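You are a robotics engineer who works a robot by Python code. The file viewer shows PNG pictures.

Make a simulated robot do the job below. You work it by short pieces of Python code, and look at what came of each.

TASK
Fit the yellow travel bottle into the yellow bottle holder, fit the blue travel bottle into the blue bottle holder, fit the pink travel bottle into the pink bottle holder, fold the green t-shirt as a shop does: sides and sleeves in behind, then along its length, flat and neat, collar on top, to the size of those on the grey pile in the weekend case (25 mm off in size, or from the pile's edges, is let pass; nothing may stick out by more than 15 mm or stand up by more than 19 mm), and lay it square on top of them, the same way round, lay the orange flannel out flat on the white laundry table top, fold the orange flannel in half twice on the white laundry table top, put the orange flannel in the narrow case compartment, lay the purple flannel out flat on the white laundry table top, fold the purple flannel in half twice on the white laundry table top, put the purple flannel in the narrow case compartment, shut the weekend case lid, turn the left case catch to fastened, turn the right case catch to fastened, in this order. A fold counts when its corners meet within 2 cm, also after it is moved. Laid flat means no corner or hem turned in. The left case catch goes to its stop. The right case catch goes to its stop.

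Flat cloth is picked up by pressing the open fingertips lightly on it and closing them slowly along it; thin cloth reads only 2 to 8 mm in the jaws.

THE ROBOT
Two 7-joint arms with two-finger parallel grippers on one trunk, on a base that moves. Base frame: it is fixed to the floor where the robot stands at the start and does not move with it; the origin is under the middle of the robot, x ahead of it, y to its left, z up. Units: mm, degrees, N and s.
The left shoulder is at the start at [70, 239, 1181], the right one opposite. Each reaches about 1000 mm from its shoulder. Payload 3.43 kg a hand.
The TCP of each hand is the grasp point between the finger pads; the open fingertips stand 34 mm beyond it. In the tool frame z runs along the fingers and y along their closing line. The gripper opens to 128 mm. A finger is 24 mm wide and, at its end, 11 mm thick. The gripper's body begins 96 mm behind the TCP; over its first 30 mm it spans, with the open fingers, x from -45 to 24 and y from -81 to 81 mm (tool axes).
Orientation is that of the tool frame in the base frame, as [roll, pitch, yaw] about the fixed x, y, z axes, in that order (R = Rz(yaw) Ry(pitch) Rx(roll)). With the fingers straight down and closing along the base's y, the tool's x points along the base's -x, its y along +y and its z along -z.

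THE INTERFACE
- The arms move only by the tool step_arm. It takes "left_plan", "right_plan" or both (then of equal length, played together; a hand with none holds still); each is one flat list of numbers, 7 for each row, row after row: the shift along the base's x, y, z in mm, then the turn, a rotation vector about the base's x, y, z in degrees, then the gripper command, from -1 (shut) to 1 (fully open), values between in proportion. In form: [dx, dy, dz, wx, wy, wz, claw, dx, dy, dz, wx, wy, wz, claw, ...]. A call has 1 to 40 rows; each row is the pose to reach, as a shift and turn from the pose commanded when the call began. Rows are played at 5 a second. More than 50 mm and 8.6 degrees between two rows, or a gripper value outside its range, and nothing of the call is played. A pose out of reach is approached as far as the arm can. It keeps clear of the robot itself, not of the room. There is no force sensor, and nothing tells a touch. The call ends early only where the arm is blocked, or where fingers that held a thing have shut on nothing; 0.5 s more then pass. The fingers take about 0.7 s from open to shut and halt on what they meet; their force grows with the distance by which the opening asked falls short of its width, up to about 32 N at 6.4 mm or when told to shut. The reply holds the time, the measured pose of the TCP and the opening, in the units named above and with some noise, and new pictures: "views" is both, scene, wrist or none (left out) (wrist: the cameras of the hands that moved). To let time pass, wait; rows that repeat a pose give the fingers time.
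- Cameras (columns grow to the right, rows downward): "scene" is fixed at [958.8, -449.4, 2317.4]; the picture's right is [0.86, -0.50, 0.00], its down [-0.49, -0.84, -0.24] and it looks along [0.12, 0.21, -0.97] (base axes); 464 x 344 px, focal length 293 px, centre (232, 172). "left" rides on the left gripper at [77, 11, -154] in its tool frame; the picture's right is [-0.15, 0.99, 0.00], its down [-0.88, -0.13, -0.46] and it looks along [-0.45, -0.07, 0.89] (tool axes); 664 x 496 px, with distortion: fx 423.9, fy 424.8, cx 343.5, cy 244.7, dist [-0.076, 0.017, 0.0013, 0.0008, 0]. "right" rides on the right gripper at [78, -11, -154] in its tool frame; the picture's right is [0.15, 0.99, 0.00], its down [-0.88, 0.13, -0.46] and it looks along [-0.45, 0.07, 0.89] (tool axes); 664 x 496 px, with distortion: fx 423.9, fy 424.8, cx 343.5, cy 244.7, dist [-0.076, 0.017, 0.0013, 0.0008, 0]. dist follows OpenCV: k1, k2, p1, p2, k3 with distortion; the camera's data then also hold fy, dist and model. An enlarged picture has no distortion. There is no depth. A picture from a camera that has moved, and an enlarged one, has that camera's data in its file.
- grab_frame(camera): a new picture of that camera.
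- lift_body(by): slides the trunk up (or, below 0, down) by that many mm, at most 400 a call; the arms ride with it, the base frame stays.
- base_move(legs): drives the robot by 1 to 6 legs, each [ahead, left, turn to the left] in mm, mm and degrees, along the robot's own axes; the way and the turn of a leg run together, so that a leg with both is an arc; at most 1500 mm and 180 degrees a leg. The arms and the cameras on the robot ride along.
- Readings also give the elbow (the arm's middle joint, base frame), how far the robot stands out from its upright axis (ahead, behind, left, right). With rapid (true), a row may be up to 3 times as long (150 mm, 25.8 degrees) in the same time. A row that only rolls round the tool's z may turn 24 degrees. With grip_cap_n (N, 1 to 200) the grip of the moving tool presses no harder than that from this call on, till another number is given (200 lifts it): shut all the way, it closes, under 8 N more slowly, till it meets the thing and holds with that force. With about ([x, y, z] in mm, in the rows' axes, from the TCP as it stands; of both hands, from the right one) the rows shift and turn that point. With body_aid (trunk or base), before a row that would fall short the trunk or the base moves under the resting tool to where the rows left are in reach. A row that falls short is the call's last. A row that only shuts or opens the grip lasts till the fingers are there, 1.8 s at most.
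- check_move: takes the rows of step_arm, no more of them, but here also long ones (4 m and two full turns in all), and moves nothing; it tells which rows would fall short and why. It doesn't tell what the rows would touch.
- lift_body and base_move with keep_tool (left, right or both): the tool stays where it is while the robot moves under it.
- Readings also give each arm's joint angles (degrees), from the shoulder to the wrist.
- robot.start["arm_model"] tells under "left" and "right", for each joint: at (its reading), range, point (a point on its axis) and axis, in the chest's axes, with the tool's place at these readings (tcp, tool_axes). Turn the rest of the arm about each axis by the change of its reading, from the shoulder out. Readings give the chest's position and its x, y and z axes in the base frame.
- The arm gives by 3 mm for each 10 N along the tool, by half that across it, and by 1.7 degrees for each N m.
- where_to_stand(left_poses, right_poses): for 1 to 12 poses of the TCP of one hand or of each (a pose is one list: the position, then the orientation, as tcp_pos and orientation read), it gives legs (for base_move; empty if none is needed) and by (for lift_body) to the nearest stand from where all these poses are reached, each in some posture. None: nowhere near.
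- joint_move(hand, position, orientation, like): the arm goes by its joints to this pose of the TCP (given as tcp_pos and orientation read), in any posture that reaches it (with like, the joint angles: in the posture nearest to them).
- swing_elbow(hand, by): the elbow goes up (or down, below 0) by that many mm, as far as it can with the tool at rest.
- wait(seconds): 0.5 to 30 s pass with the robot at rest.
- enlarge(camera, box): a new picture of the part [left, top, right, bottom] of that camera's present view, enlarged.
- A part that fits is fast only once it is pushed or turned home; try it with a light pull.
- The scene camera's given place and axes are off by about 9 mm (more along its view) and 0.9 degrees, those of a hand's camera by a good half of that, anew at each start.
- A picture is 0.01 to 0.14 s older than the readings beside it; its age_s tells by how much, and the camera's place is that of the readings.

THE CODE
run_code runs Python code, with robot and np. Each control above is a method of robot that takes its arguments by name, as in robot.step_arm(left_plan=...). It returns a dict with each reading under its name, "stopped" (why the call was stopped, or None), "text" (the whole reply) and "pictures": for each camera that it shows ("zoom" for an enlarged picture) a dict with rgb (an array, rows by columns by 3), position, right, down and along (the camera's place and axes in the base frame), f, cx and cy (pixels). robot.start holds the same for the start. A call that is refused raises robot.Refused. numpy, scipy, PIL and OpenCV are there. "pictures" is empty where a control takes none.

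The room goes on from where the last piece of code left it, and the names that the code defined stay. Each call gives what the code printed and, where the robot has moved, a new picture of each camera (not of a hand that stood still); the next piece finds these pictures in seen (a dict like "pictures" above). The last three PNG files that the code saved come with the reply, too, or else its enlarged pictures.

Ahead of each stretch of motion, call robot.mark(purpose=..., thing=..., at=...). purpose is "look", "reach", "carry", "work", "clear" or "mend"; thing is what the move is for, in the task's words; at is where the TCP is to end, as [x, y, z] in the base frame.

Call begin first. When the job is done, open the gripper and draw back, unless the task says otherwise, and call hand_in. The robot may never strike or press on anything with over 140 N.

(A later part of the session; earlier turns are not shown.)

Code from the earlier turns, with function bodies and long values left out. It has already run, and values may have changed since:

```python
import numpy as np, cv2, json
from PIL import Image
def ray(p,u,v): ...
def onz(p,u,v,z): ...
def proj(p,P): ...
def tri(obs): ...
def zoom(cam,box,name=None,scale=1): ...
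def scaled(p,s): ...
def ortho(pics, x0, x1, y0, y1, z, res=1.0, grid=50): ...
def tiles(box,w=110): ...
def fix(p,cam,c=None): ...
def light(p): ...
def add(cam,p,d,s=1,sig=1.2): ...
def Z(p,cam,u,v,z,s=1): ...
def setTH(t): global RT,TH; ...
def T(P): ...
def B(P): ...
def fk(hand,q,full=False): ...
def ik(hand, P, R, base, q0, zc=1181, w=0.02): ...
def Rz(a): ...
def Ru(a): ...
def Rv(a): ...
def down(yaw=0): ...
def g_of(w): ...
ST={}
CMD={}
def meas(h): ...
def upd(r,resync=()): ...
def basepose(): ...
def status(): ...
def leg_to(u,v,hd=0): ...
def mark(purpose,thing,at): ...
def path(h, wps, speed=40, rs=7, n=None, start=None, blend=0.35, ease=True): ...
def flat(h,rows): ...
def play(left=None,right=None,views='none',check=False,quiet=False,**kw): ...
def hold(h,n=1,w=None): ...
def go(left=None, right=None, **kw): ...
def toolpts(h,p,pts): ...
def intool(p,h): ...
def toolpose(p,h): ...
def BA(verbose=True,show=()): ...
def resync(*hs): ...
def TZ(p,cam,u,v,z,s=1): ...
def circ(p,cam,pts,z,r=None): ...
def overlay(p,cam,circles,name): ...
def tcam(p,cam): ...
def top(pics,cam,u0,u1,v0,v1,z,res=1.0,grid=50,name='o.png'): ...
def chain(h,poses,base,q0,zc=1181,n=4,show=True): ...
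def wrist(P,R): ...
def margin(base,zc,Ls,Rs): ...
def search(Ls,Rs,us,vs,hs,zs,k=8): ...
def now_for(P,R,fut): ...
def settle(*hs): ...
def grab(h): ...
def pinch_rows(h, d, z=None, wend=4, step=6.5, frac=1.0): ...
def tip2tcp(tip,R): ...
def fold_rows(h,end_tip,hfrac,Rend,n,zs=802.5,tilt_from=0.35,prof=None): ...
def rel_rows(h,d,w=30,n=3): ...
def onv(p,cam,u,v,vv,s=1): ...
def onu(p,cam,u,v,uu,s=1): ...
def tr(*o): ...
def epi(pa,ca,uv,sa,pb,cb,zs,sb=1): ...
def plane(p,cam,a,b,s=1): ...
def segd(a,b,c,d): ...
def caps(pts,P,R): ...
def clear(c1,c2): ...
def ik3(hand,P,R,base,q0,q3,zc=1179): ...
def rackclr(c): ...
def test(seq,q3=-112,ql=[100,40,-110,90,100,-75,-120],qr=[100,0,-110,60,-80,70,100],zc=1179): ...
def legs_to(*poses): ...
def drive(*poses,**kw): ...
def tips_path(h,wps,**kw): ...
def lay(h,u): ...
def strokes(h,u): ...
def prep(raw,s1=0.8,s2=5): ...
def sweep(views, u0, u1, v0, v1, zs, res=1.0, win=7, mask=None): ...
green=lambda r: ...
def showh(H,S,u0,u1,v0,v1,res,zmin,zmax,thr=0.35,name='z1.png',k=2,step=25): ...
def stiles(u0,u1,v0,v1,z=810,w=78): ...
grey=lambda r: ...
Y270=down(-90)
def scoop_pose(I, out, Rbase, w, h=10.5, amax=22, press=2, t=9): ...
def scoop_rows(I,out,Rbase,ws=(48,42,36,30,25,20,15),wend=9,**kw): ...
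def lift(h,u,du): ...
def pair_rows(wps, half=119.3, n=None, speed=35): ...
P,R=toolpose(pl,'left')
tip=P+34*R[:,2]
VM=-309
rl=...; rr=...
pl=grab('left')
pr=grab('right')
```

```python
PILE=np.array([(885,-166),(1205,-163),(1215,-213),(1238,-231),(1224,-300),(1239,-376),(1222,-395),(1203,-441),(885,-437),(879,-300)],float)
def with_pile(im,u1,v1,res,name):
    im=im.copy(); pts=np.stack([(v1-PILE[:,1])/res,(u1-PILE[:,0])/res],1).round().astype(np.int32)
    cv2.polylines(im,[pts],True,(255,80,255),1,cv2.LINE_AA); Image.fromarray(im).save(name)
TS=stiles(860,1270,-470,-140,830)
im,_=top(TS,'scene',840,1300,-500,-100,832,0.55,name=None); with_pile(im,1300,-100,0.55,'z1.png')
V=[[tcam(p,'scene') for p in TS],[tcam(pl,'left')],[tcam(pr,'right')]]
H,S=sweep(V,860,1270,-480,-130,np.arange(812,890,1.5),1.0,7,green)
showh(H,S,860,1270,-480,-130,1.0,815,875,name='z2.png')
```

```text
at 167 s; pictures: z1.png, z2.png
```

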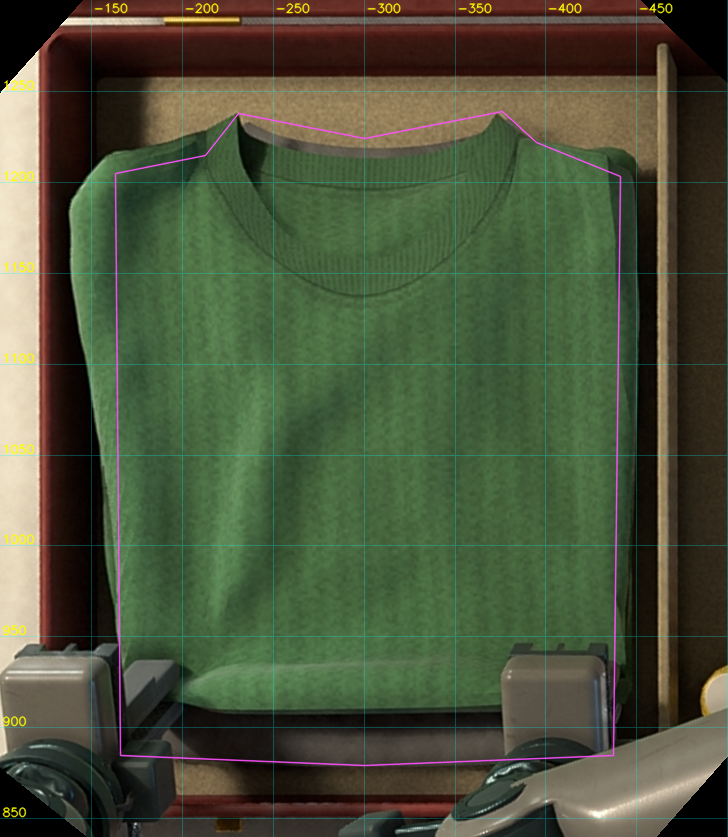

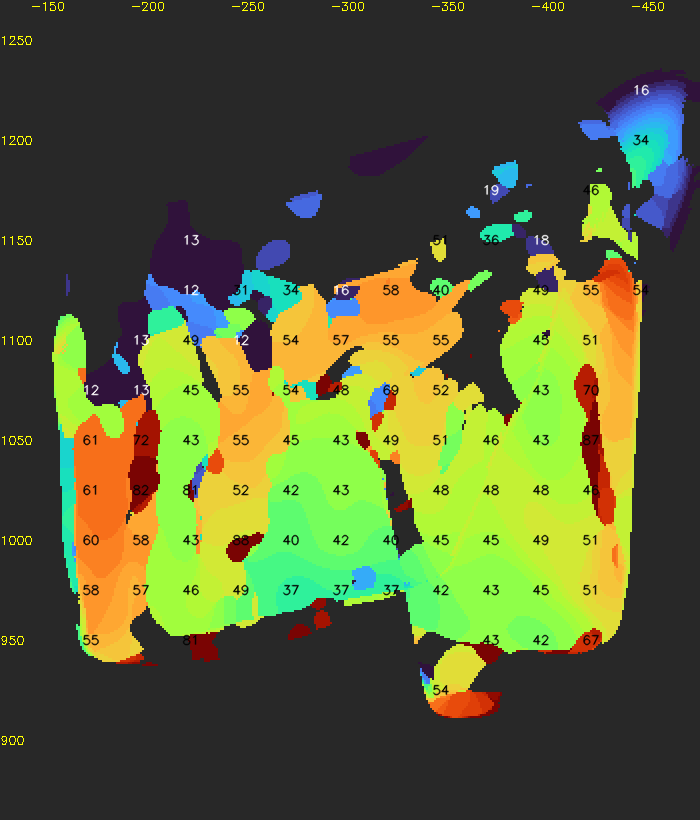

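```python
mark('clear','green t-shirt',[1040,-150,1040])
def rel(h):
    P,R,_=CMD[h]; r0=[(P+[-1,0,0],R,24.),(P+[-2,0,1],R,24.)]
    return r0,(P+[-2,0,1]-48*R[:,2],R,26)
l0,l1=rel('left'); r0,r1=rel('right')
rl=l0+path('left',[l1,([960,-170,1000],Rv(-8)@Y270),([1050,-150,1050],Y270,60)],speed=[14,30,30],n=12,start=l0[-1])
rr=r0+path('right',[r1,([890,-480,985],Rv(-8)@Y270),([860,-560,1020],Y270,60)],speed=[14,30,30],n=12,start=r0[-1])
go(left=rl,right=rr)
def survey(zs=np.arange(812,890,1.5),extra=(),cams=('left',),zmin=815,zmax=875):
    global H,S,TS
    TS=stiles(860,1270,-470,-140,830)
    im,_=top(TS,'scene',840,1300,-500,-100,838,0.55,name=None); with_pile(im,1300,-100,0.55,'z1.png')
    V=[[tcam(p,'scene') for p in TS]]+[[tcam(grab(c),c)] for c in cams]+list(extra)
    H,S=sweep(V,860,1270,-480,-130,zs,1.0,7,green)
    showh(H,S,860,1270,-480,-130,1.0,zmin,zmax,name='z2.png')
survey()
```

```text
left P [1049.7 -150.8 1050.6] d [-0.3 -0.8  0.6] dR [-0.3  0.  -0.1] w 60.4 q [107.  34. -98. 102. 104. -89. -23.] el [ 883.7  148.1 1286. ]
right P [ 859.4 -562.2 1020.4] d [-0.6 -2.2  0.4] dR [-0.  -0.   0.1] w 60.0 q [109.  58. -96. 140. -77.  89.  -9.] el [ 772.8 -889.5 1258. ]
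t 170.1 base [ 456.  -308.3    0.1] chest z 1179.6 stopped None
at 170 s; pictures: scene, right, left, z1.png, z2.png
```

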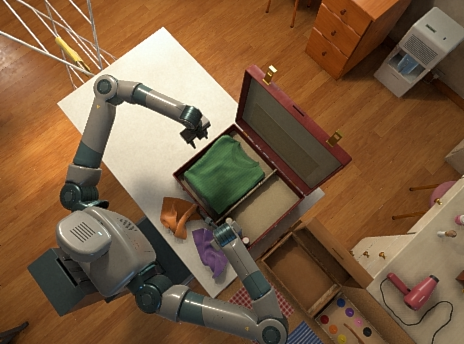

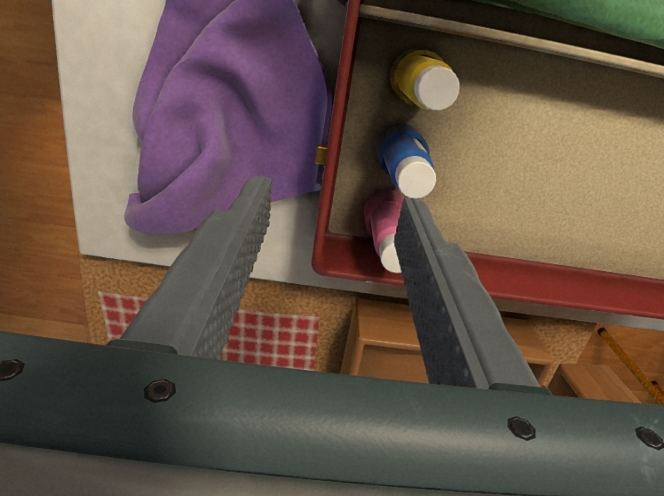

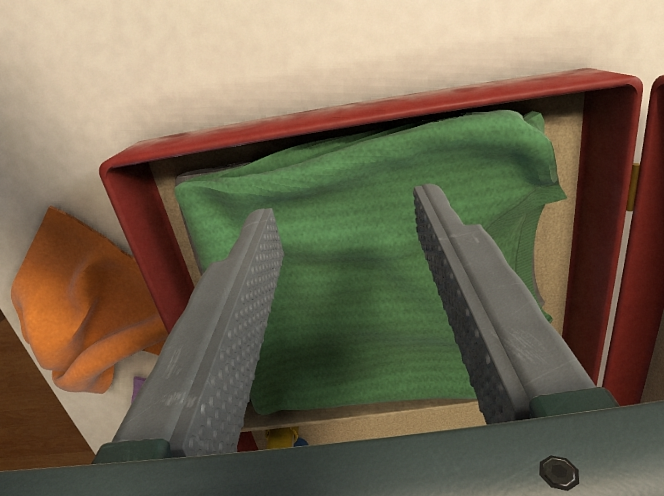

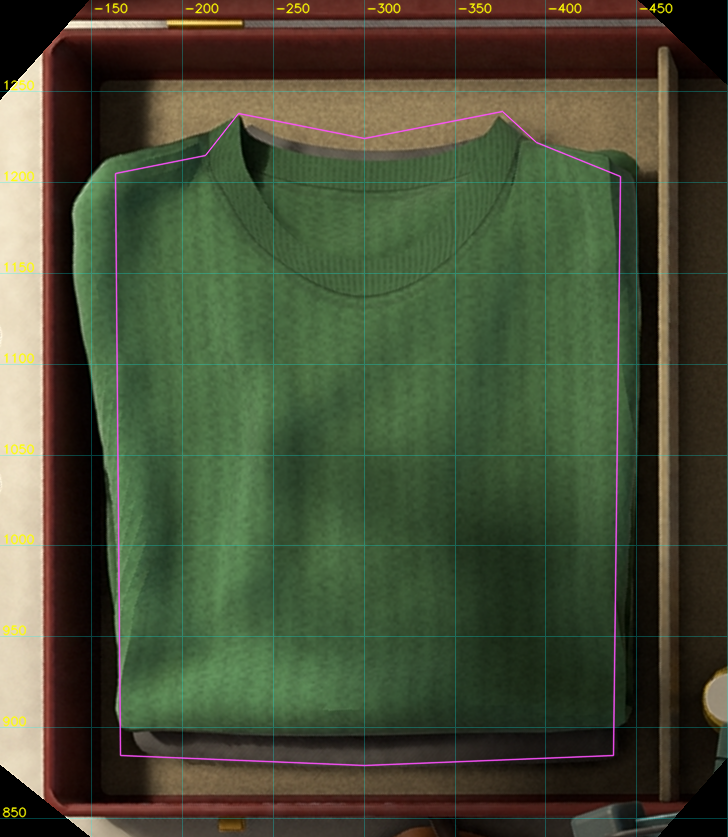

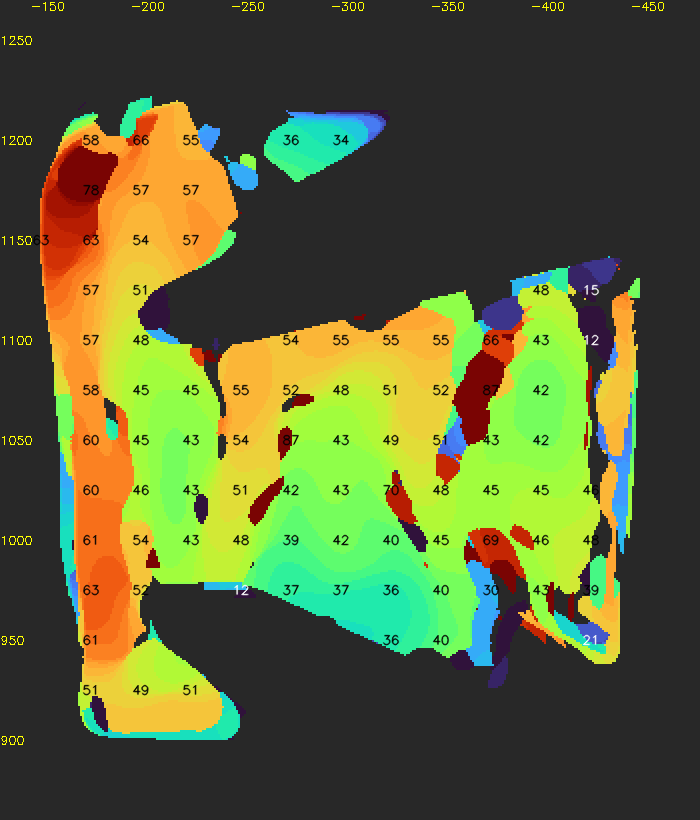

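```python
zl=zoom('left',[400,70,620,235],'z1.png',1.4)
zl2=zoom('left',[160,90,440,300],'z2.png',1.4)
z2=zoom('scene',[205,125,265,170],'z3.png',2)
```

```text
at 170 s; pictures: z1.png, z2.png, z3.png
```

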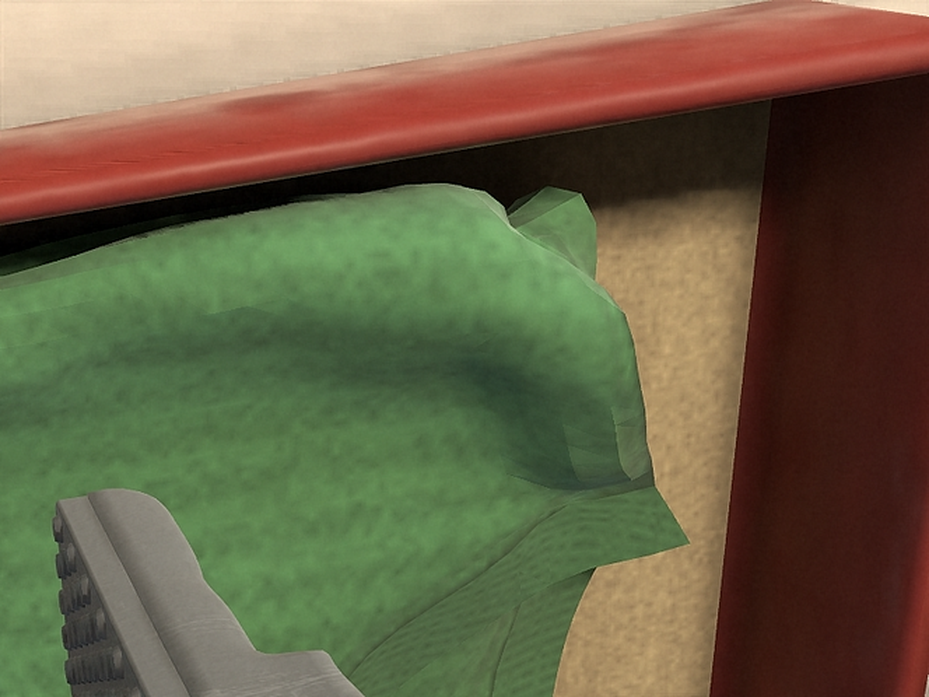

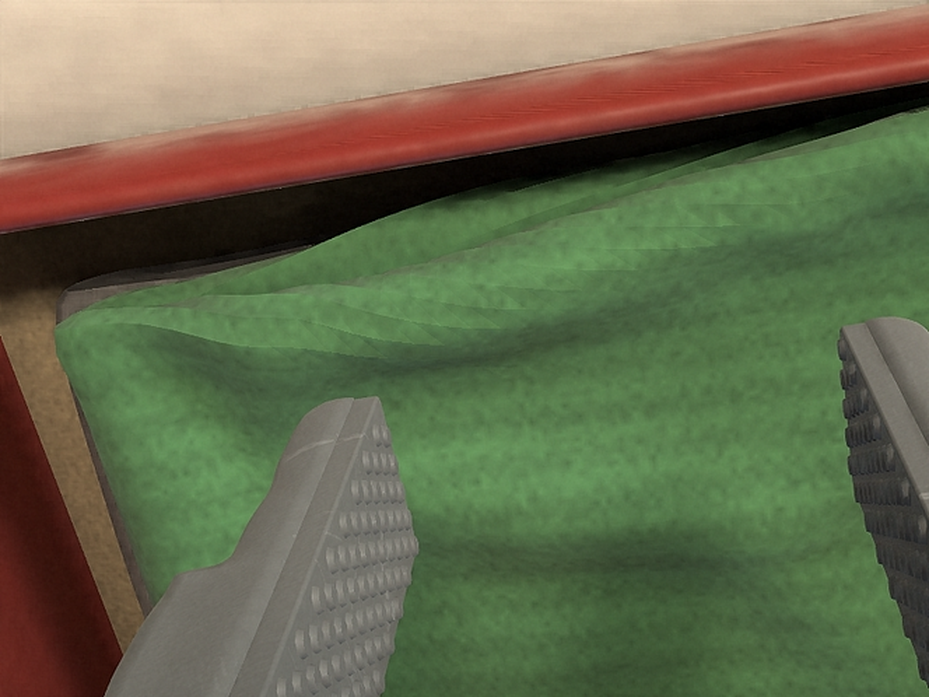

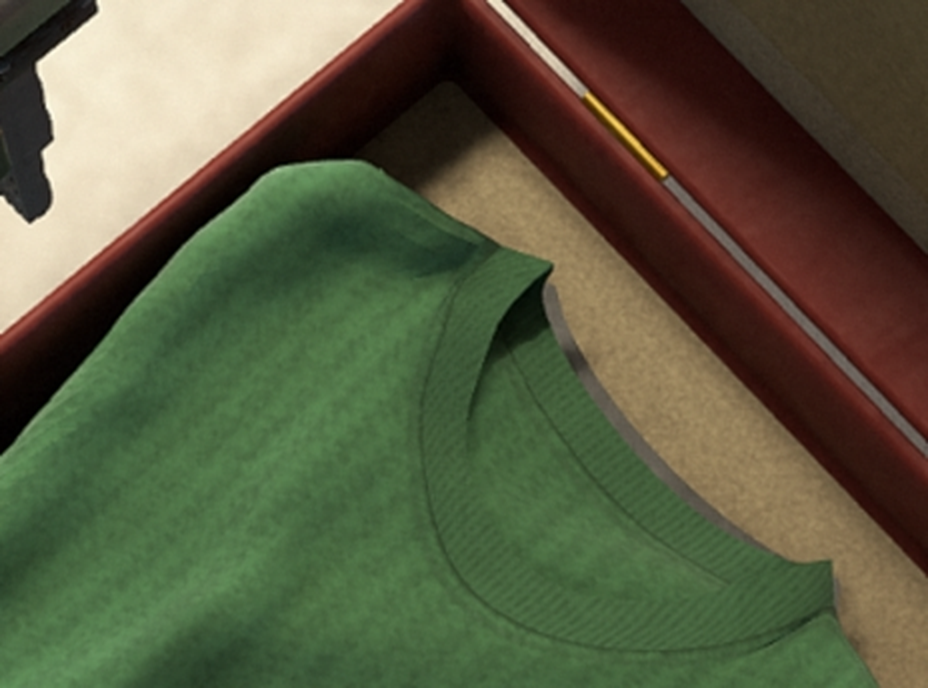

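```python
mark('work','green t-shirt',[1162,-170,863])
go(left=tips_path('left',[([1140,-160,940],Y270,40),([1162,-165,890],Y270),([1162,-170,829],Y270)],speed=[30,20,12]))
zl=zoom('left',[150,60,550,360],'z3.png',1.2)
go(left=tips_path('left',[([1160,-170,880],Y270),([1110,-160,925],Y270)],speed=[16,22]),quiet=True)
survey()
```

```text
left P [1161.8 -171.6  869.2] d [-0.2 -1.6  6.2] dR [-0.  -0.5 -0.1] w 40.3 q [  90.   23. -102.   76.   92.  -78.  -37.] el [ 932.4   73.4 1176. ]
right P [ 858.8 -562.7 1020.7] d [-1.2 -2.7  0.7] dR [-0.1 -0.1  0.1] w 60.0 q [108.  58. -96. 140. -77.  89.  -9.] el [ 772.8 -889.5 1259. ]
t 173.2 base [ 456.  -308.4    0.1] chest z 1183.2 stopped None
at 175 s; pictures: scene, left, z3.png, z1.png, z2.png
```

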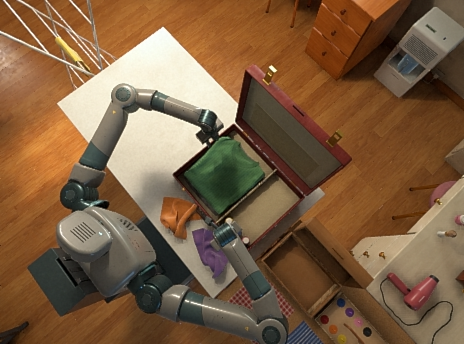

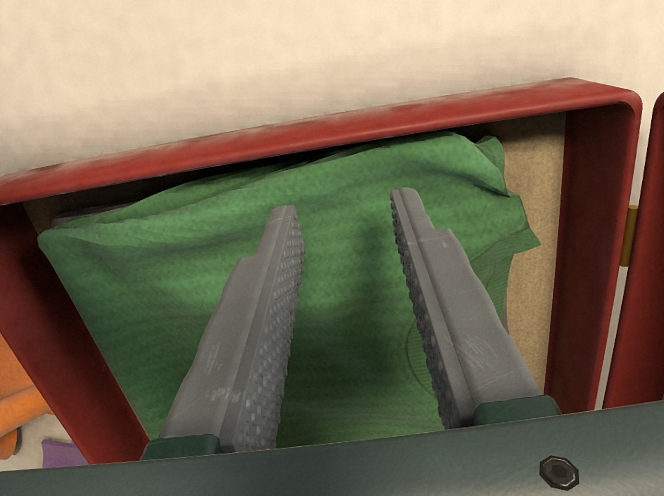

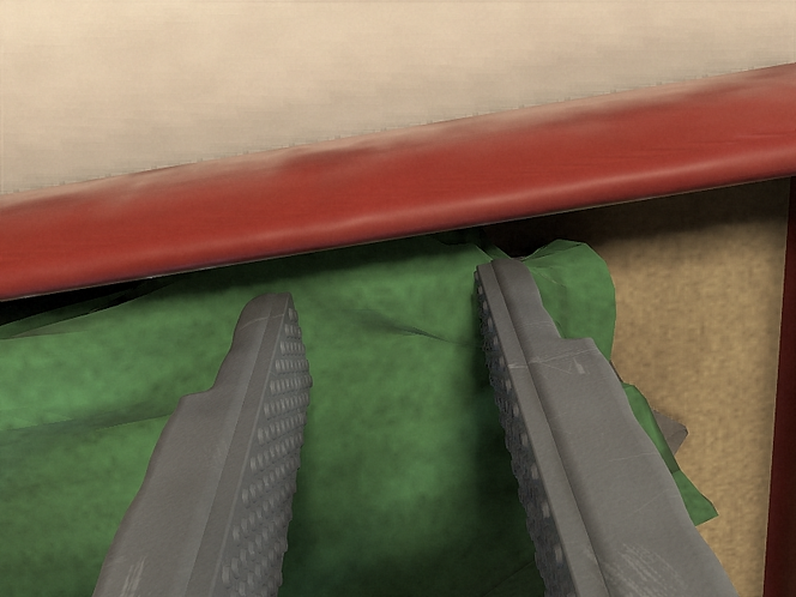

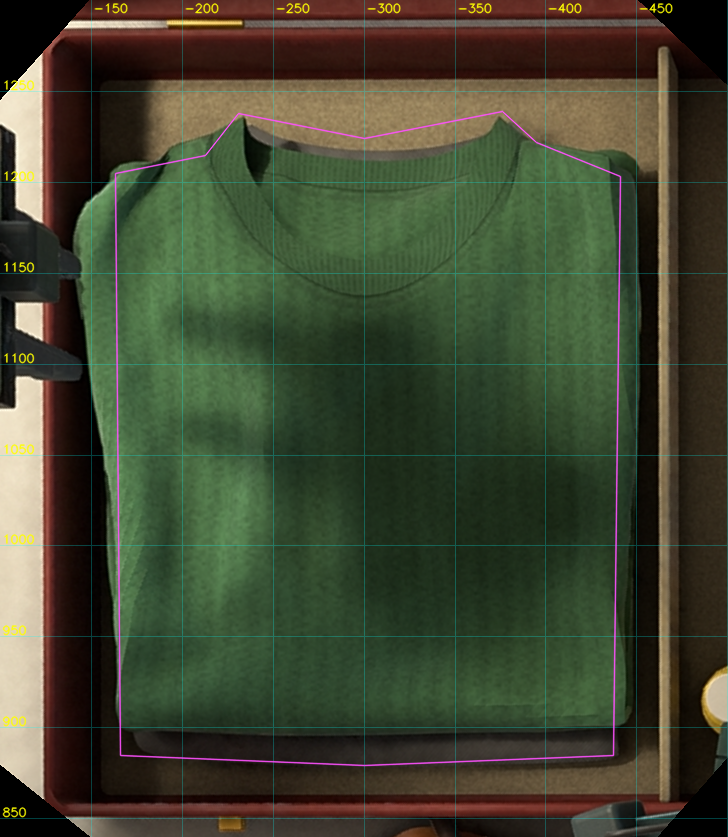

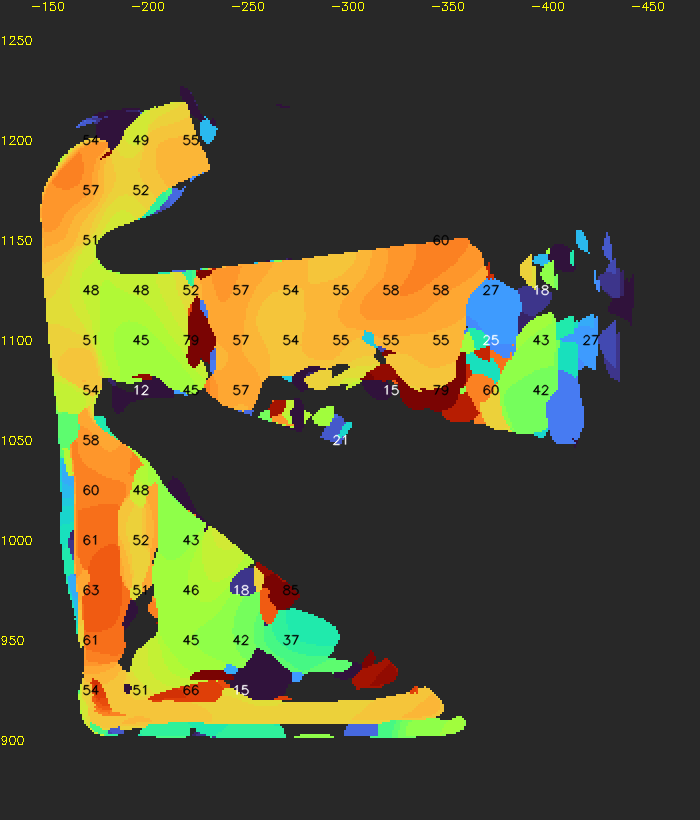

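```python
IL=[938,-190,835.5]; IR=[938,-424,837]
OUT=[-1,0,0]
Pl,Rl=scoop_pose(IL,OUT,Y270,43,h=7.5); Pr,Rr=scoop_pose(IR,OUT,Y270,43,h=7.5); print(Pl,Rl[:,2])
mark('mend','green t-shirt',Pl)
rl=path('left',[(Pl+[25,5,75],Rl,43),(Pl+[0,0,35],),(Pl,)],speed=[28,16,9],n=14)
rr=path('right',[(Pr+[-5,-12,85],Rr,43),(Pr+[0,0,35],),(Pr,)],speed=[28,16,9],n=14)
go(left=rl,right=rr)
zl=zoom('left',[150,80,500,340],'z1.png'); zr=zoom('right',[150,80,500,340],'z2.png')
```

```text
[ 911.8 -190.   864. ] [ 0.1  0.  -1. ]
left P [ 911.5 -190.6  865.1] d [-0.3 -0.6  1.1] dR [-0.  -0.2 -0. ] w 43.3 q [  93.   32. -108.  133.   72.  -78.   14.] el [ 906.8  134.8 1188. ]
right P [ 911.3 -426.2  866.7] d [-0.5 -2.2  1.2] dR [-0.2 -0.1 -0. ] w 43.1 q [  92.   34. -107.  134. -108.   80.   13.] el [ 904.9 -752.6 1179. ]
t 178.5 base [ 456.  -308.4    0.1] chest z 1176.3 stopped None
at 179 s; pictures: scene, right, left, z1.png, z2.png
```

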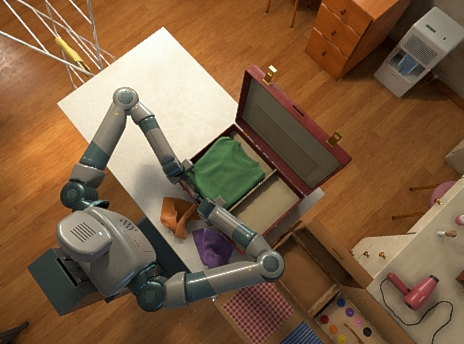

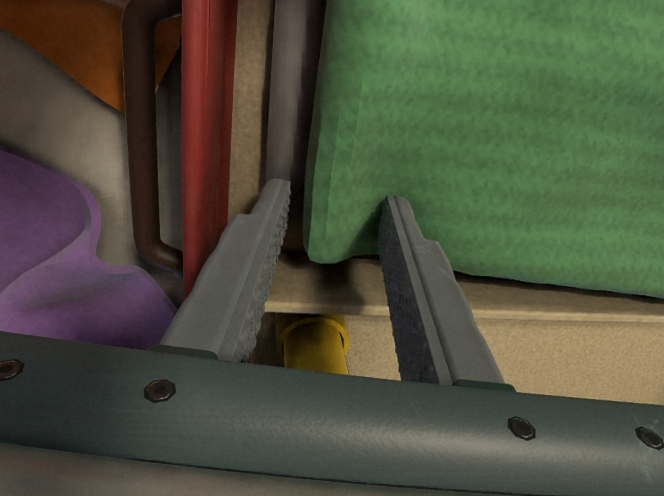

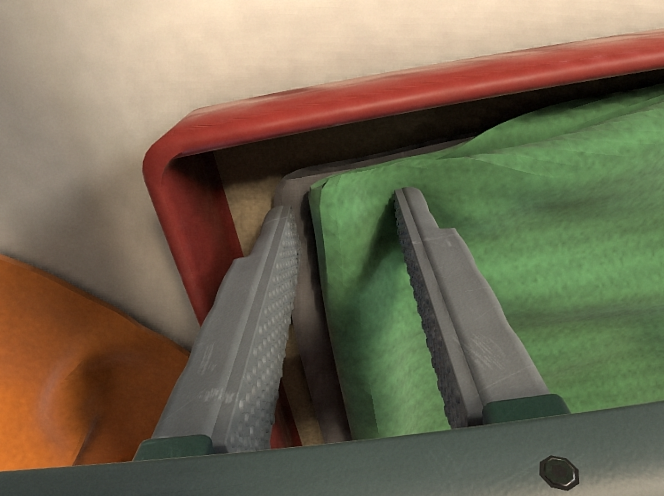

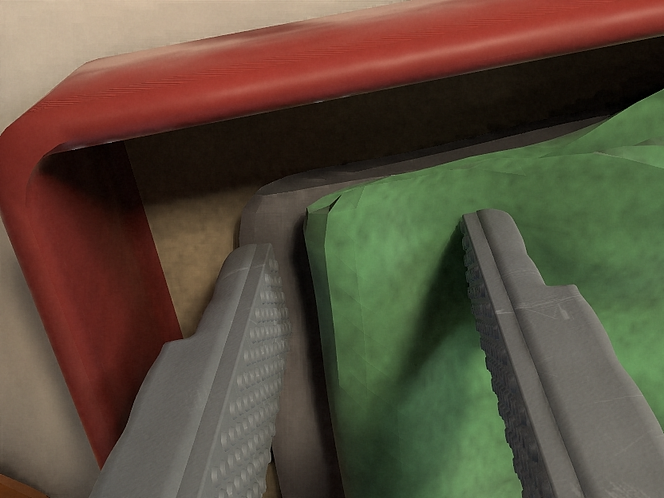

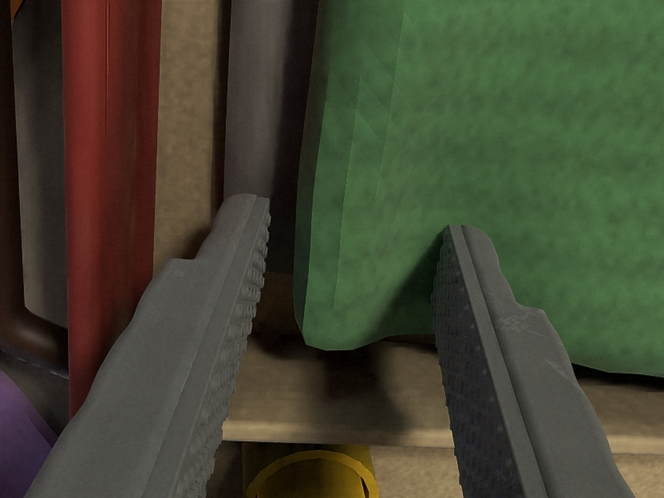

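```python
ws=(37,31,25,20,15)
play(left=scoop_rows(IL,OUT,Y270,ws,h=8.5,press=2.5),right=scoop_rows(IR,OUT,Y270,ws,h=8.5,press=2.5))
assert ST['left_gripper_width']>3.5 and ST['right_gripper_width']>3.5
HALF=118
rl,rr=pair_rows([([950,-307,870],90,22),([985,-307,925],90,20)],half=HALF,speed=[12,16])
go(left=rl,right=rr)
```

```text
left P [ 920.6 -190.6  867.8] d [-0.4 -0.6  5. ] dR [-0.  -0.3 -0. ] w 7.8 q [  92.   30. -111.  139.   54.  -84.   24.] el [ 911.9  123.8 1178. ]
right P [ 919.6 -424.6  867.8] d [-1.5 -0.6  3.5] dR [0.2 0.1 0.3] w 7.2 q [  91.   32. -110.  140. -126.   85.   23.] el [ 909.4 -744.3 1171. ]
t 180.6 base [ 456.  -308.3    0.1] chest z 1177.7 stopped None
left P [ 973.1 -189.6  957.5] d [-0.2 -0.6  0.6] dR [-0.2 -0.2 -0.1] w 7.4 q [ 102.   33. -104.  132.   72.  -81.   11.] el [ 895.8  141.9 1251. ]
right P [ 972.9 -426.8  957.4] d [-0.5 -1.8  0.5] dR [0.1 0.1 0.1] w 7.2 q [ 101.   35. -102.  132. -108.   82.   10.] el [ 895.4 -760.1 1241. ]
t 183.4 base [ 456.  -308.3    0.1] chest z 1178.6 stopped None
at 184 s; pictures: scene, right, left
```

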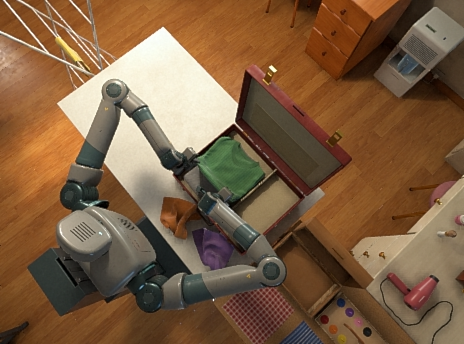

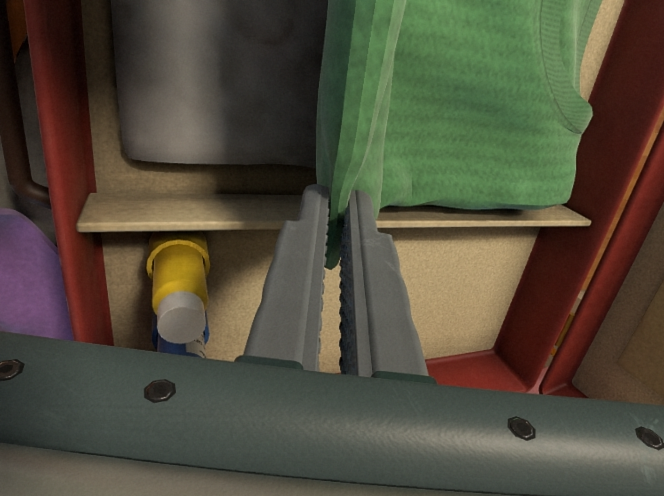

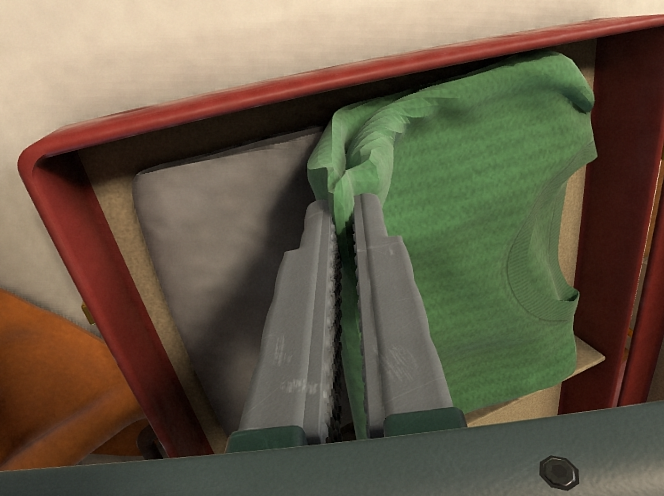

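```python
rl,rr=pair_rows([([1060,-307,1040],90,14),([1075,-300,1160],92,6),([1050,-255,1212],112,2),([1010,-200,1215],135,0)],half=HALF,speed=[30,30,28,28])
mark('mend','green t-shirt',[882,200,850])
go(left=rl,right=rr)
drive((510,-200,40),keep_tool='both')
```

```text
left P [ 926.4 -116.7 1249.2] d [-0.2 -0.2  0.2] dR [ 0.1  0.1 -0. ] w 7.2 q [ 132.   40.  -95.  109.  127. -100.   26.] el [ 788.5  183.4 1412. ]
right P [1093.  -284.9 1249.4] d [-0.5 -1.4  0.4] dR [-0.1  0.1 -0.2] w 7.2 q [120.   6. -92.  63. -64. 104. -74.] el [ 902.1 -552.  1393. ]
t 188.7 base [ 456.  -308.4    0.1] chest z 1179.9 stopped None
left settled [ 925.6 -119.4 1248.8]
right settled [1092.3 -287.8 1249.1]
left P [ 925.8 -119.3 1248.7] d [ 0.3  0.2 -0.1] dR [ 0.1 -0.   0.1] w 7.2 q [130. -10. -83.  84. 129. -92.  12.] el [ 718.5  150.1 1453. ]
right P [1092.7 -288.1 1249. ] d [ 0.4 -0.3 -0.1] dR [-0.1 -0.   0. ] w 7.2 q [ 155.   71. -115.  113.  -56.  115.  -49.] el [1038.  -581.3 1328. ]
t 195.2 base [ 512.7 -200.5   40.1] chest z 1179.8 stopped None
at 196 s; pictures: scene, right, left
```

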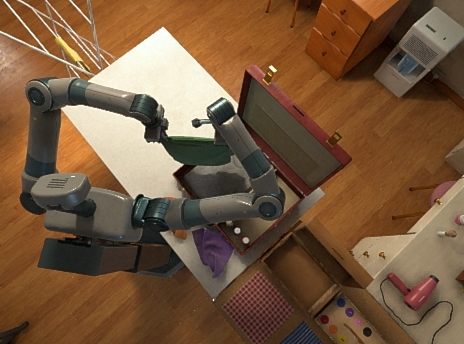

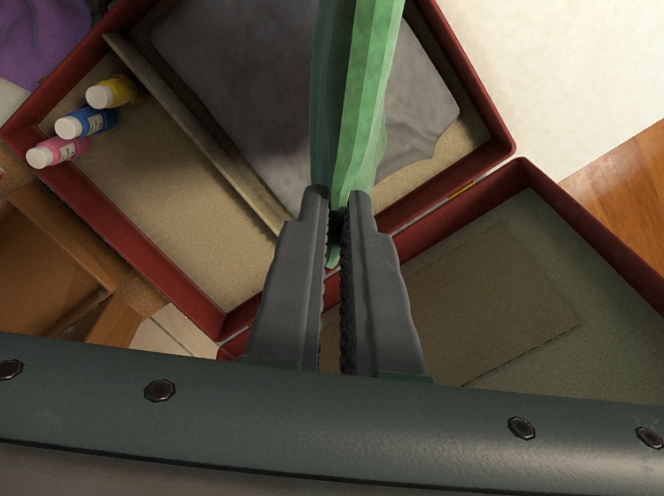

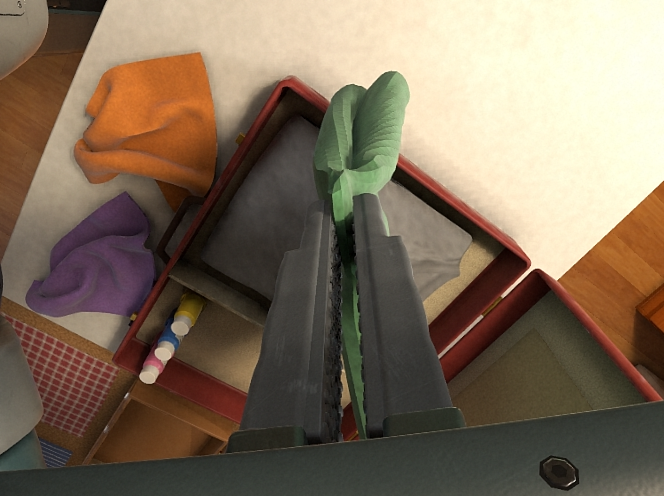

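```python
rl,rr=pair_rows([([1000,-165,1205],180,-4),([1000,-110,1150],180,-8),([1000,-45,1075],180,-10),([1000,62,965],180,-12),([1000,148,875],180,-12),([1000,196,824],180,-12)],half=HALF,speed=[26,20,24,28,26,16])
go(left=rl,right=rr)
TS=stiles(840,1160,-140,290); top(TS,'scene',820,1180,-160,300,815,0.5,name='z1.png');
```

```text
left P [881.1 203.7 857.8] d [-0.9  0.7  0.5] dR [ 0.4  0.1 -0. ] w 7.0 q [ 102.   24. -121.  105.  106.  -55.   31.] el [ 618.8  399.5 1248. ]
right P [1117.2  203.9  858.4] d [-0.8  0.8  1.1] dR [-0.   0.  -0.2] w 7.0 q [  94.    6. -117.   55.  -72.   83.  -94.] el [1055.2  -69.4 1192. ]
t 202.7 base [ 512.7 -200.5   40.1] chest z 1178.8 stopped None
at 203 s; pictures: scene, right, left, z1.png
```

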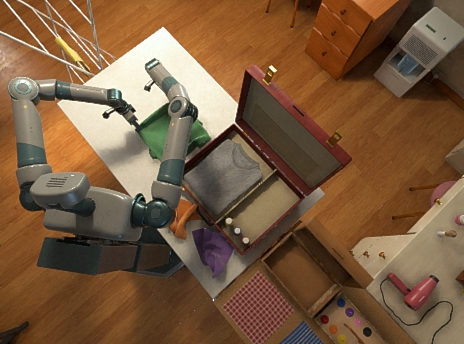

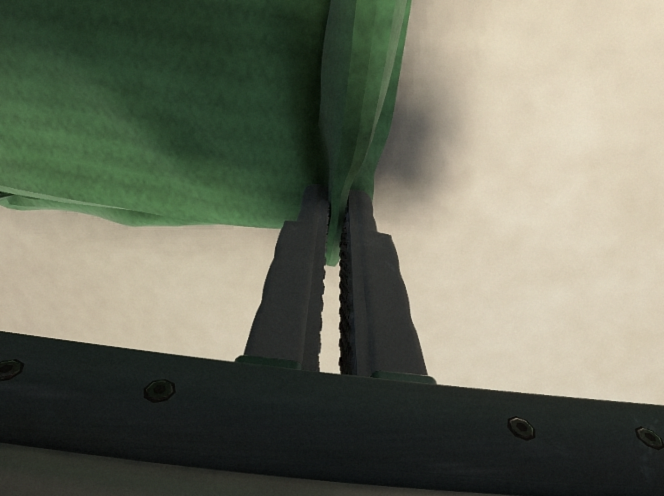

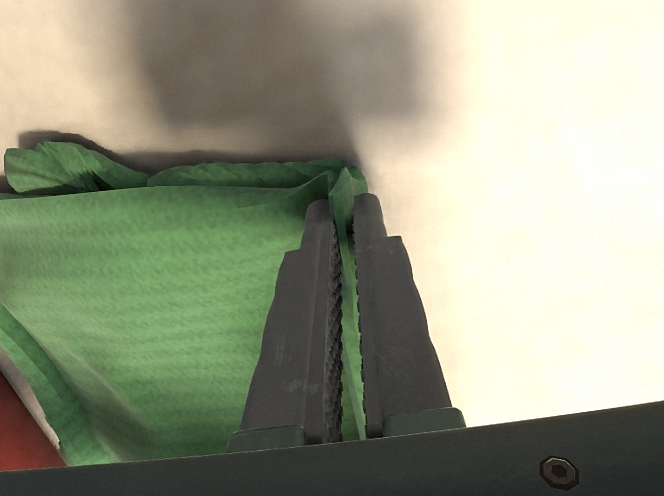

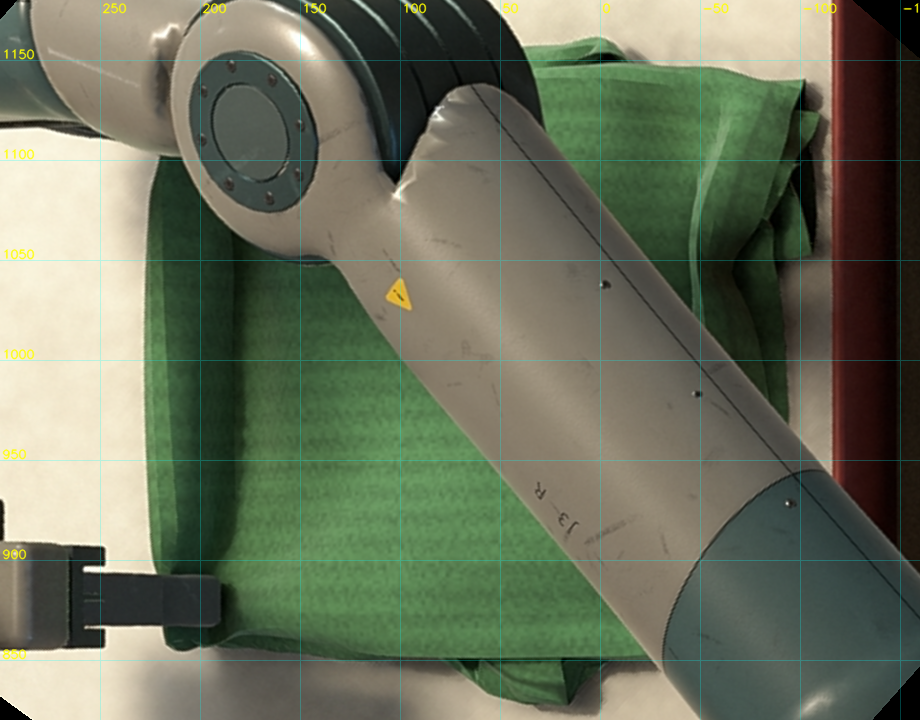

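```python
status()
zl=zoom('left',[0,100,300,470],'z1.png',1.3)
z2=zoom('scene',[130,95,225,185],'z2.png',2)
zr=zoom('right',[0,60,330,300],'z3.png',1.2)
```

```text
left P [881.1 203.7 857.8] d [-0.9  0.7  0.5] dR [ 0.4  0.1 -0. ] w 7.0 q [ 102.   24. -121.  105.  106.  -55.   31.] el [ 618.8  399.5 1248. ]
right P [1117.2  203.9  858.4] d [-0.8  0.8  1.1] dR [-0.   0.  -0.2] w 7.0 q [  94.    6. -117.   55.  -72.   83.  -94.] el [1055.2  -69.4 1192. ]
t 202.7 base [ 512.7 -200.5   40.1] chest z 1178.8 stopped None
at 207 s; pictures: z1.png, z2.png, z3.png
```

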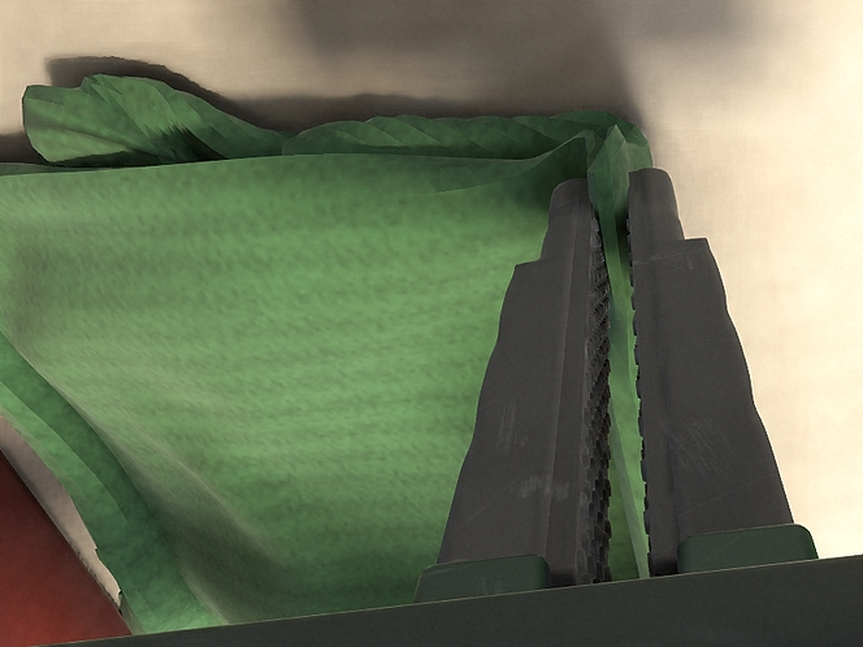

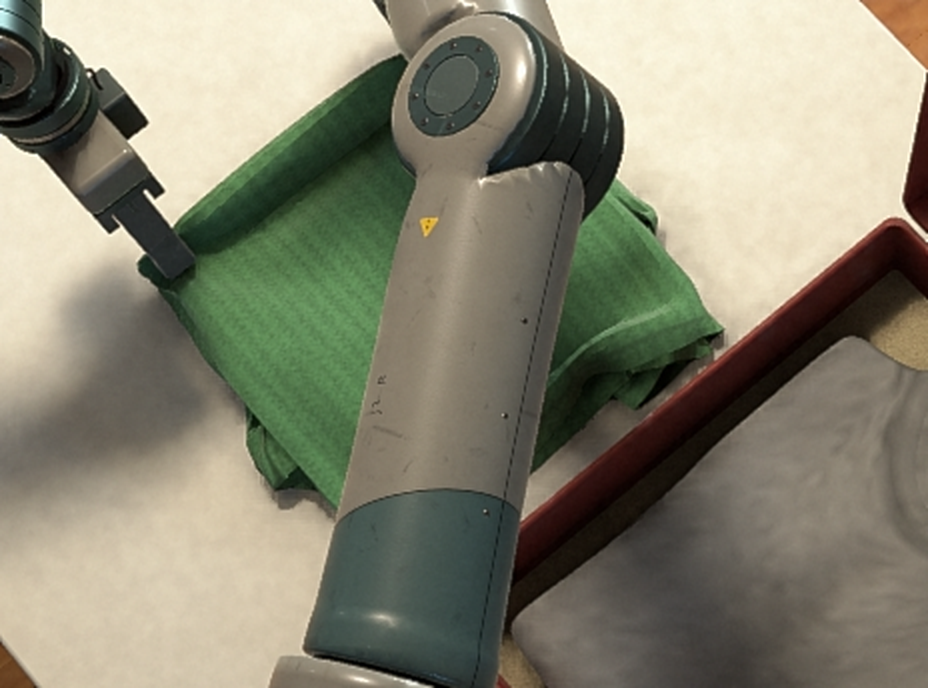

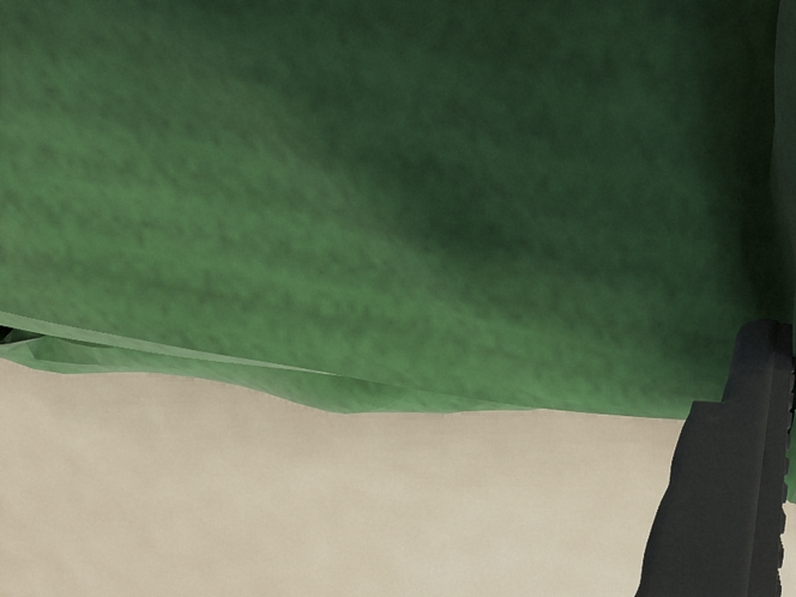

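```python
mark('mend','green t-shirt',[925,-228,1172])
rl,rr=pair_rows([([1005,130,925],180,-10),([1020,20,1085],180,-6),([1035,-70,1200],180,-2),([1045,-200,1205],178,0),([1045,-228,1180],178,0)],half=HALF,speed=[26,32,30,26,14])
go(left=rl,right=rr)
```

```text
NOT PLAYED 26 left hand would fall short: row 22, 23, 24, 25, 26 (row 22: the arm would meet the robot's body; short by 9.0 mm and 0.0 degrees; no clear posture reaches the last pose from here; it does with the base -71.0 mm ahead and -71.0 to the left and the trunk moved by -150.0; with body_aid the robot looks for a place from which the rows are in reach)
Traceback (most recent call last):
  File "code99", line 4, in <module>
    go(left=rl,right=rr)
    ~~^^^^^^^^^^^^^^^^^^
  File "code17", line 10, in go
    print('NOT PLAYED',N,c['text']); raise RuntimeError('out of reach')
                                     ^^^^^^^^^^^^^^^^^^^^^^^^^^^^^^^^^^
RuntimeError: out of reach
at 207 s; pictures: scene
```

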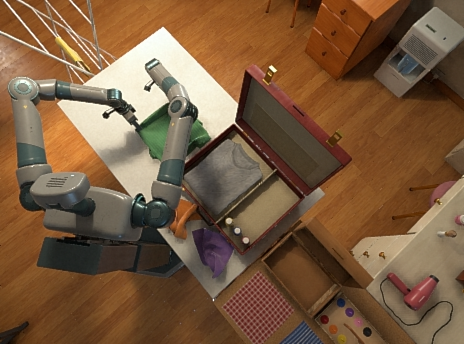

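```python
rl,rr=pair_rows([([1005,130,925],180,-10),([1015,20,1085],180,-6),([1022,-70,1195],180,-2),([1027,-148,1205],180,0)],half=HALF,speed=[26,32,30,24])
go(left=rl,right=rr,quiet=True)
drive((530,-280,40))
```

```text
left settled [ 926.6 -227.6 1238.6]
right settled [1161.6 -229.2 1239.1]
left P [ 926.1 -224.7 1238.6] d [-0.5  2.9  0. ] dR [-0.2  0.1  0.1] w 7.0 q [140. -11. -92.  87. 140. -82.  54.] el [ 704.5   31.8 1497. ]
right P [1160.9 -225.7 1239.4] d [-0.7  3.5  0.3] dR [-0.2 -0.1 -0. ] w 7.0 q [ 137.   55. -109.  100.  -61.  106.  -95.] el [1098.6 -543.4 1373. ]
t 217.9 base [ 527.  -275.4   40.3] chest z 1179.9 stopped None
at 218 s; pictures: scene, right, left
```

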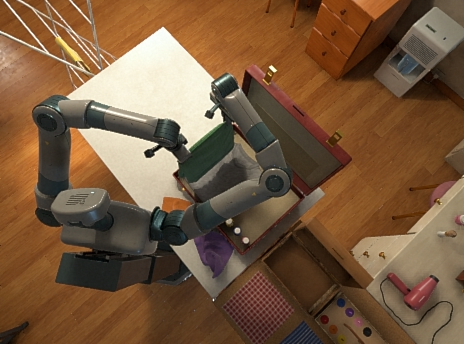

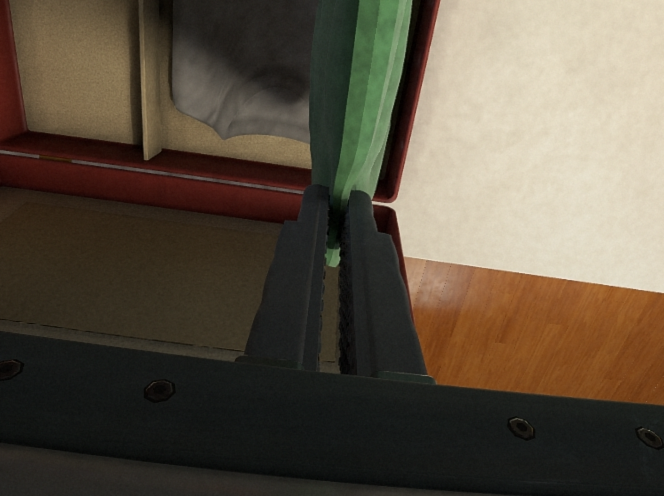

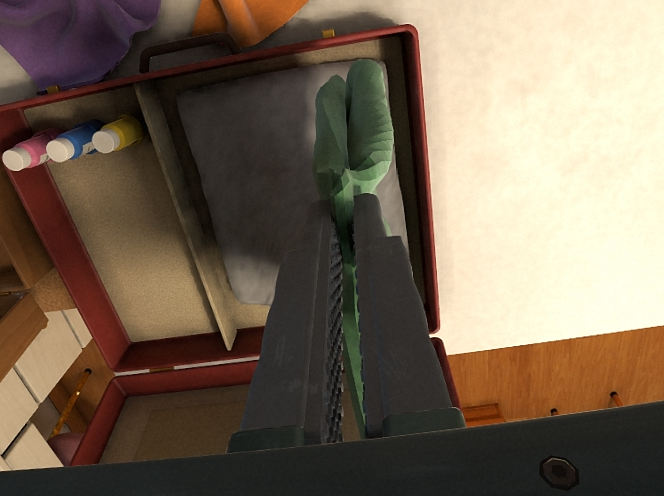

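```python
settle('left','right')
mark('mend','green t-shirt',[880,200,857])
rl,rr=pair_rows([([1048,-224,1136],180,0),([1045,-172,1110],180,-3),([1035,-100,1062],180,-6),([1018,-20,992],180,-8),([1003,80,915],180,-8),([996,150,866],180,-8),([995,196,824],180,-8)],half=HALF,speed=[18,18,22,24,24,22,15])
go(left=rl,right=rr)
TS=stiles(840,1160,-140,290); top(TS,'scene',820,1180,-160,300,815,0.5,name='z1.png');
```

```text
left settled [ 927.  -226.  1238.5]
right settled [1161.6 -227.9 1239.1]
left P [875.4 201.5 858.3] d [-1.6  0.8  0.6] dR [ 0.1 -0.2 -0. ] w 7.0 q [ 105.   29. -127.  103.  106.  -56.   23.] el [ 597.2  335.3 1264. ]
right P [1111.8  203.2  858.1] d [-1.2  2.5  0.4] dR [-0.1  0.  -0.1] w 7.0 q [  89.   -6. -114.   33.  -72.   84. -102.] el [1007.9  -84.3 1162. ]
t 226.8 base [ 527.1 -275.6   40.3] chest z 1179.8 stopped None
at 227 s; pictures: scene, right, left, z1.png
```

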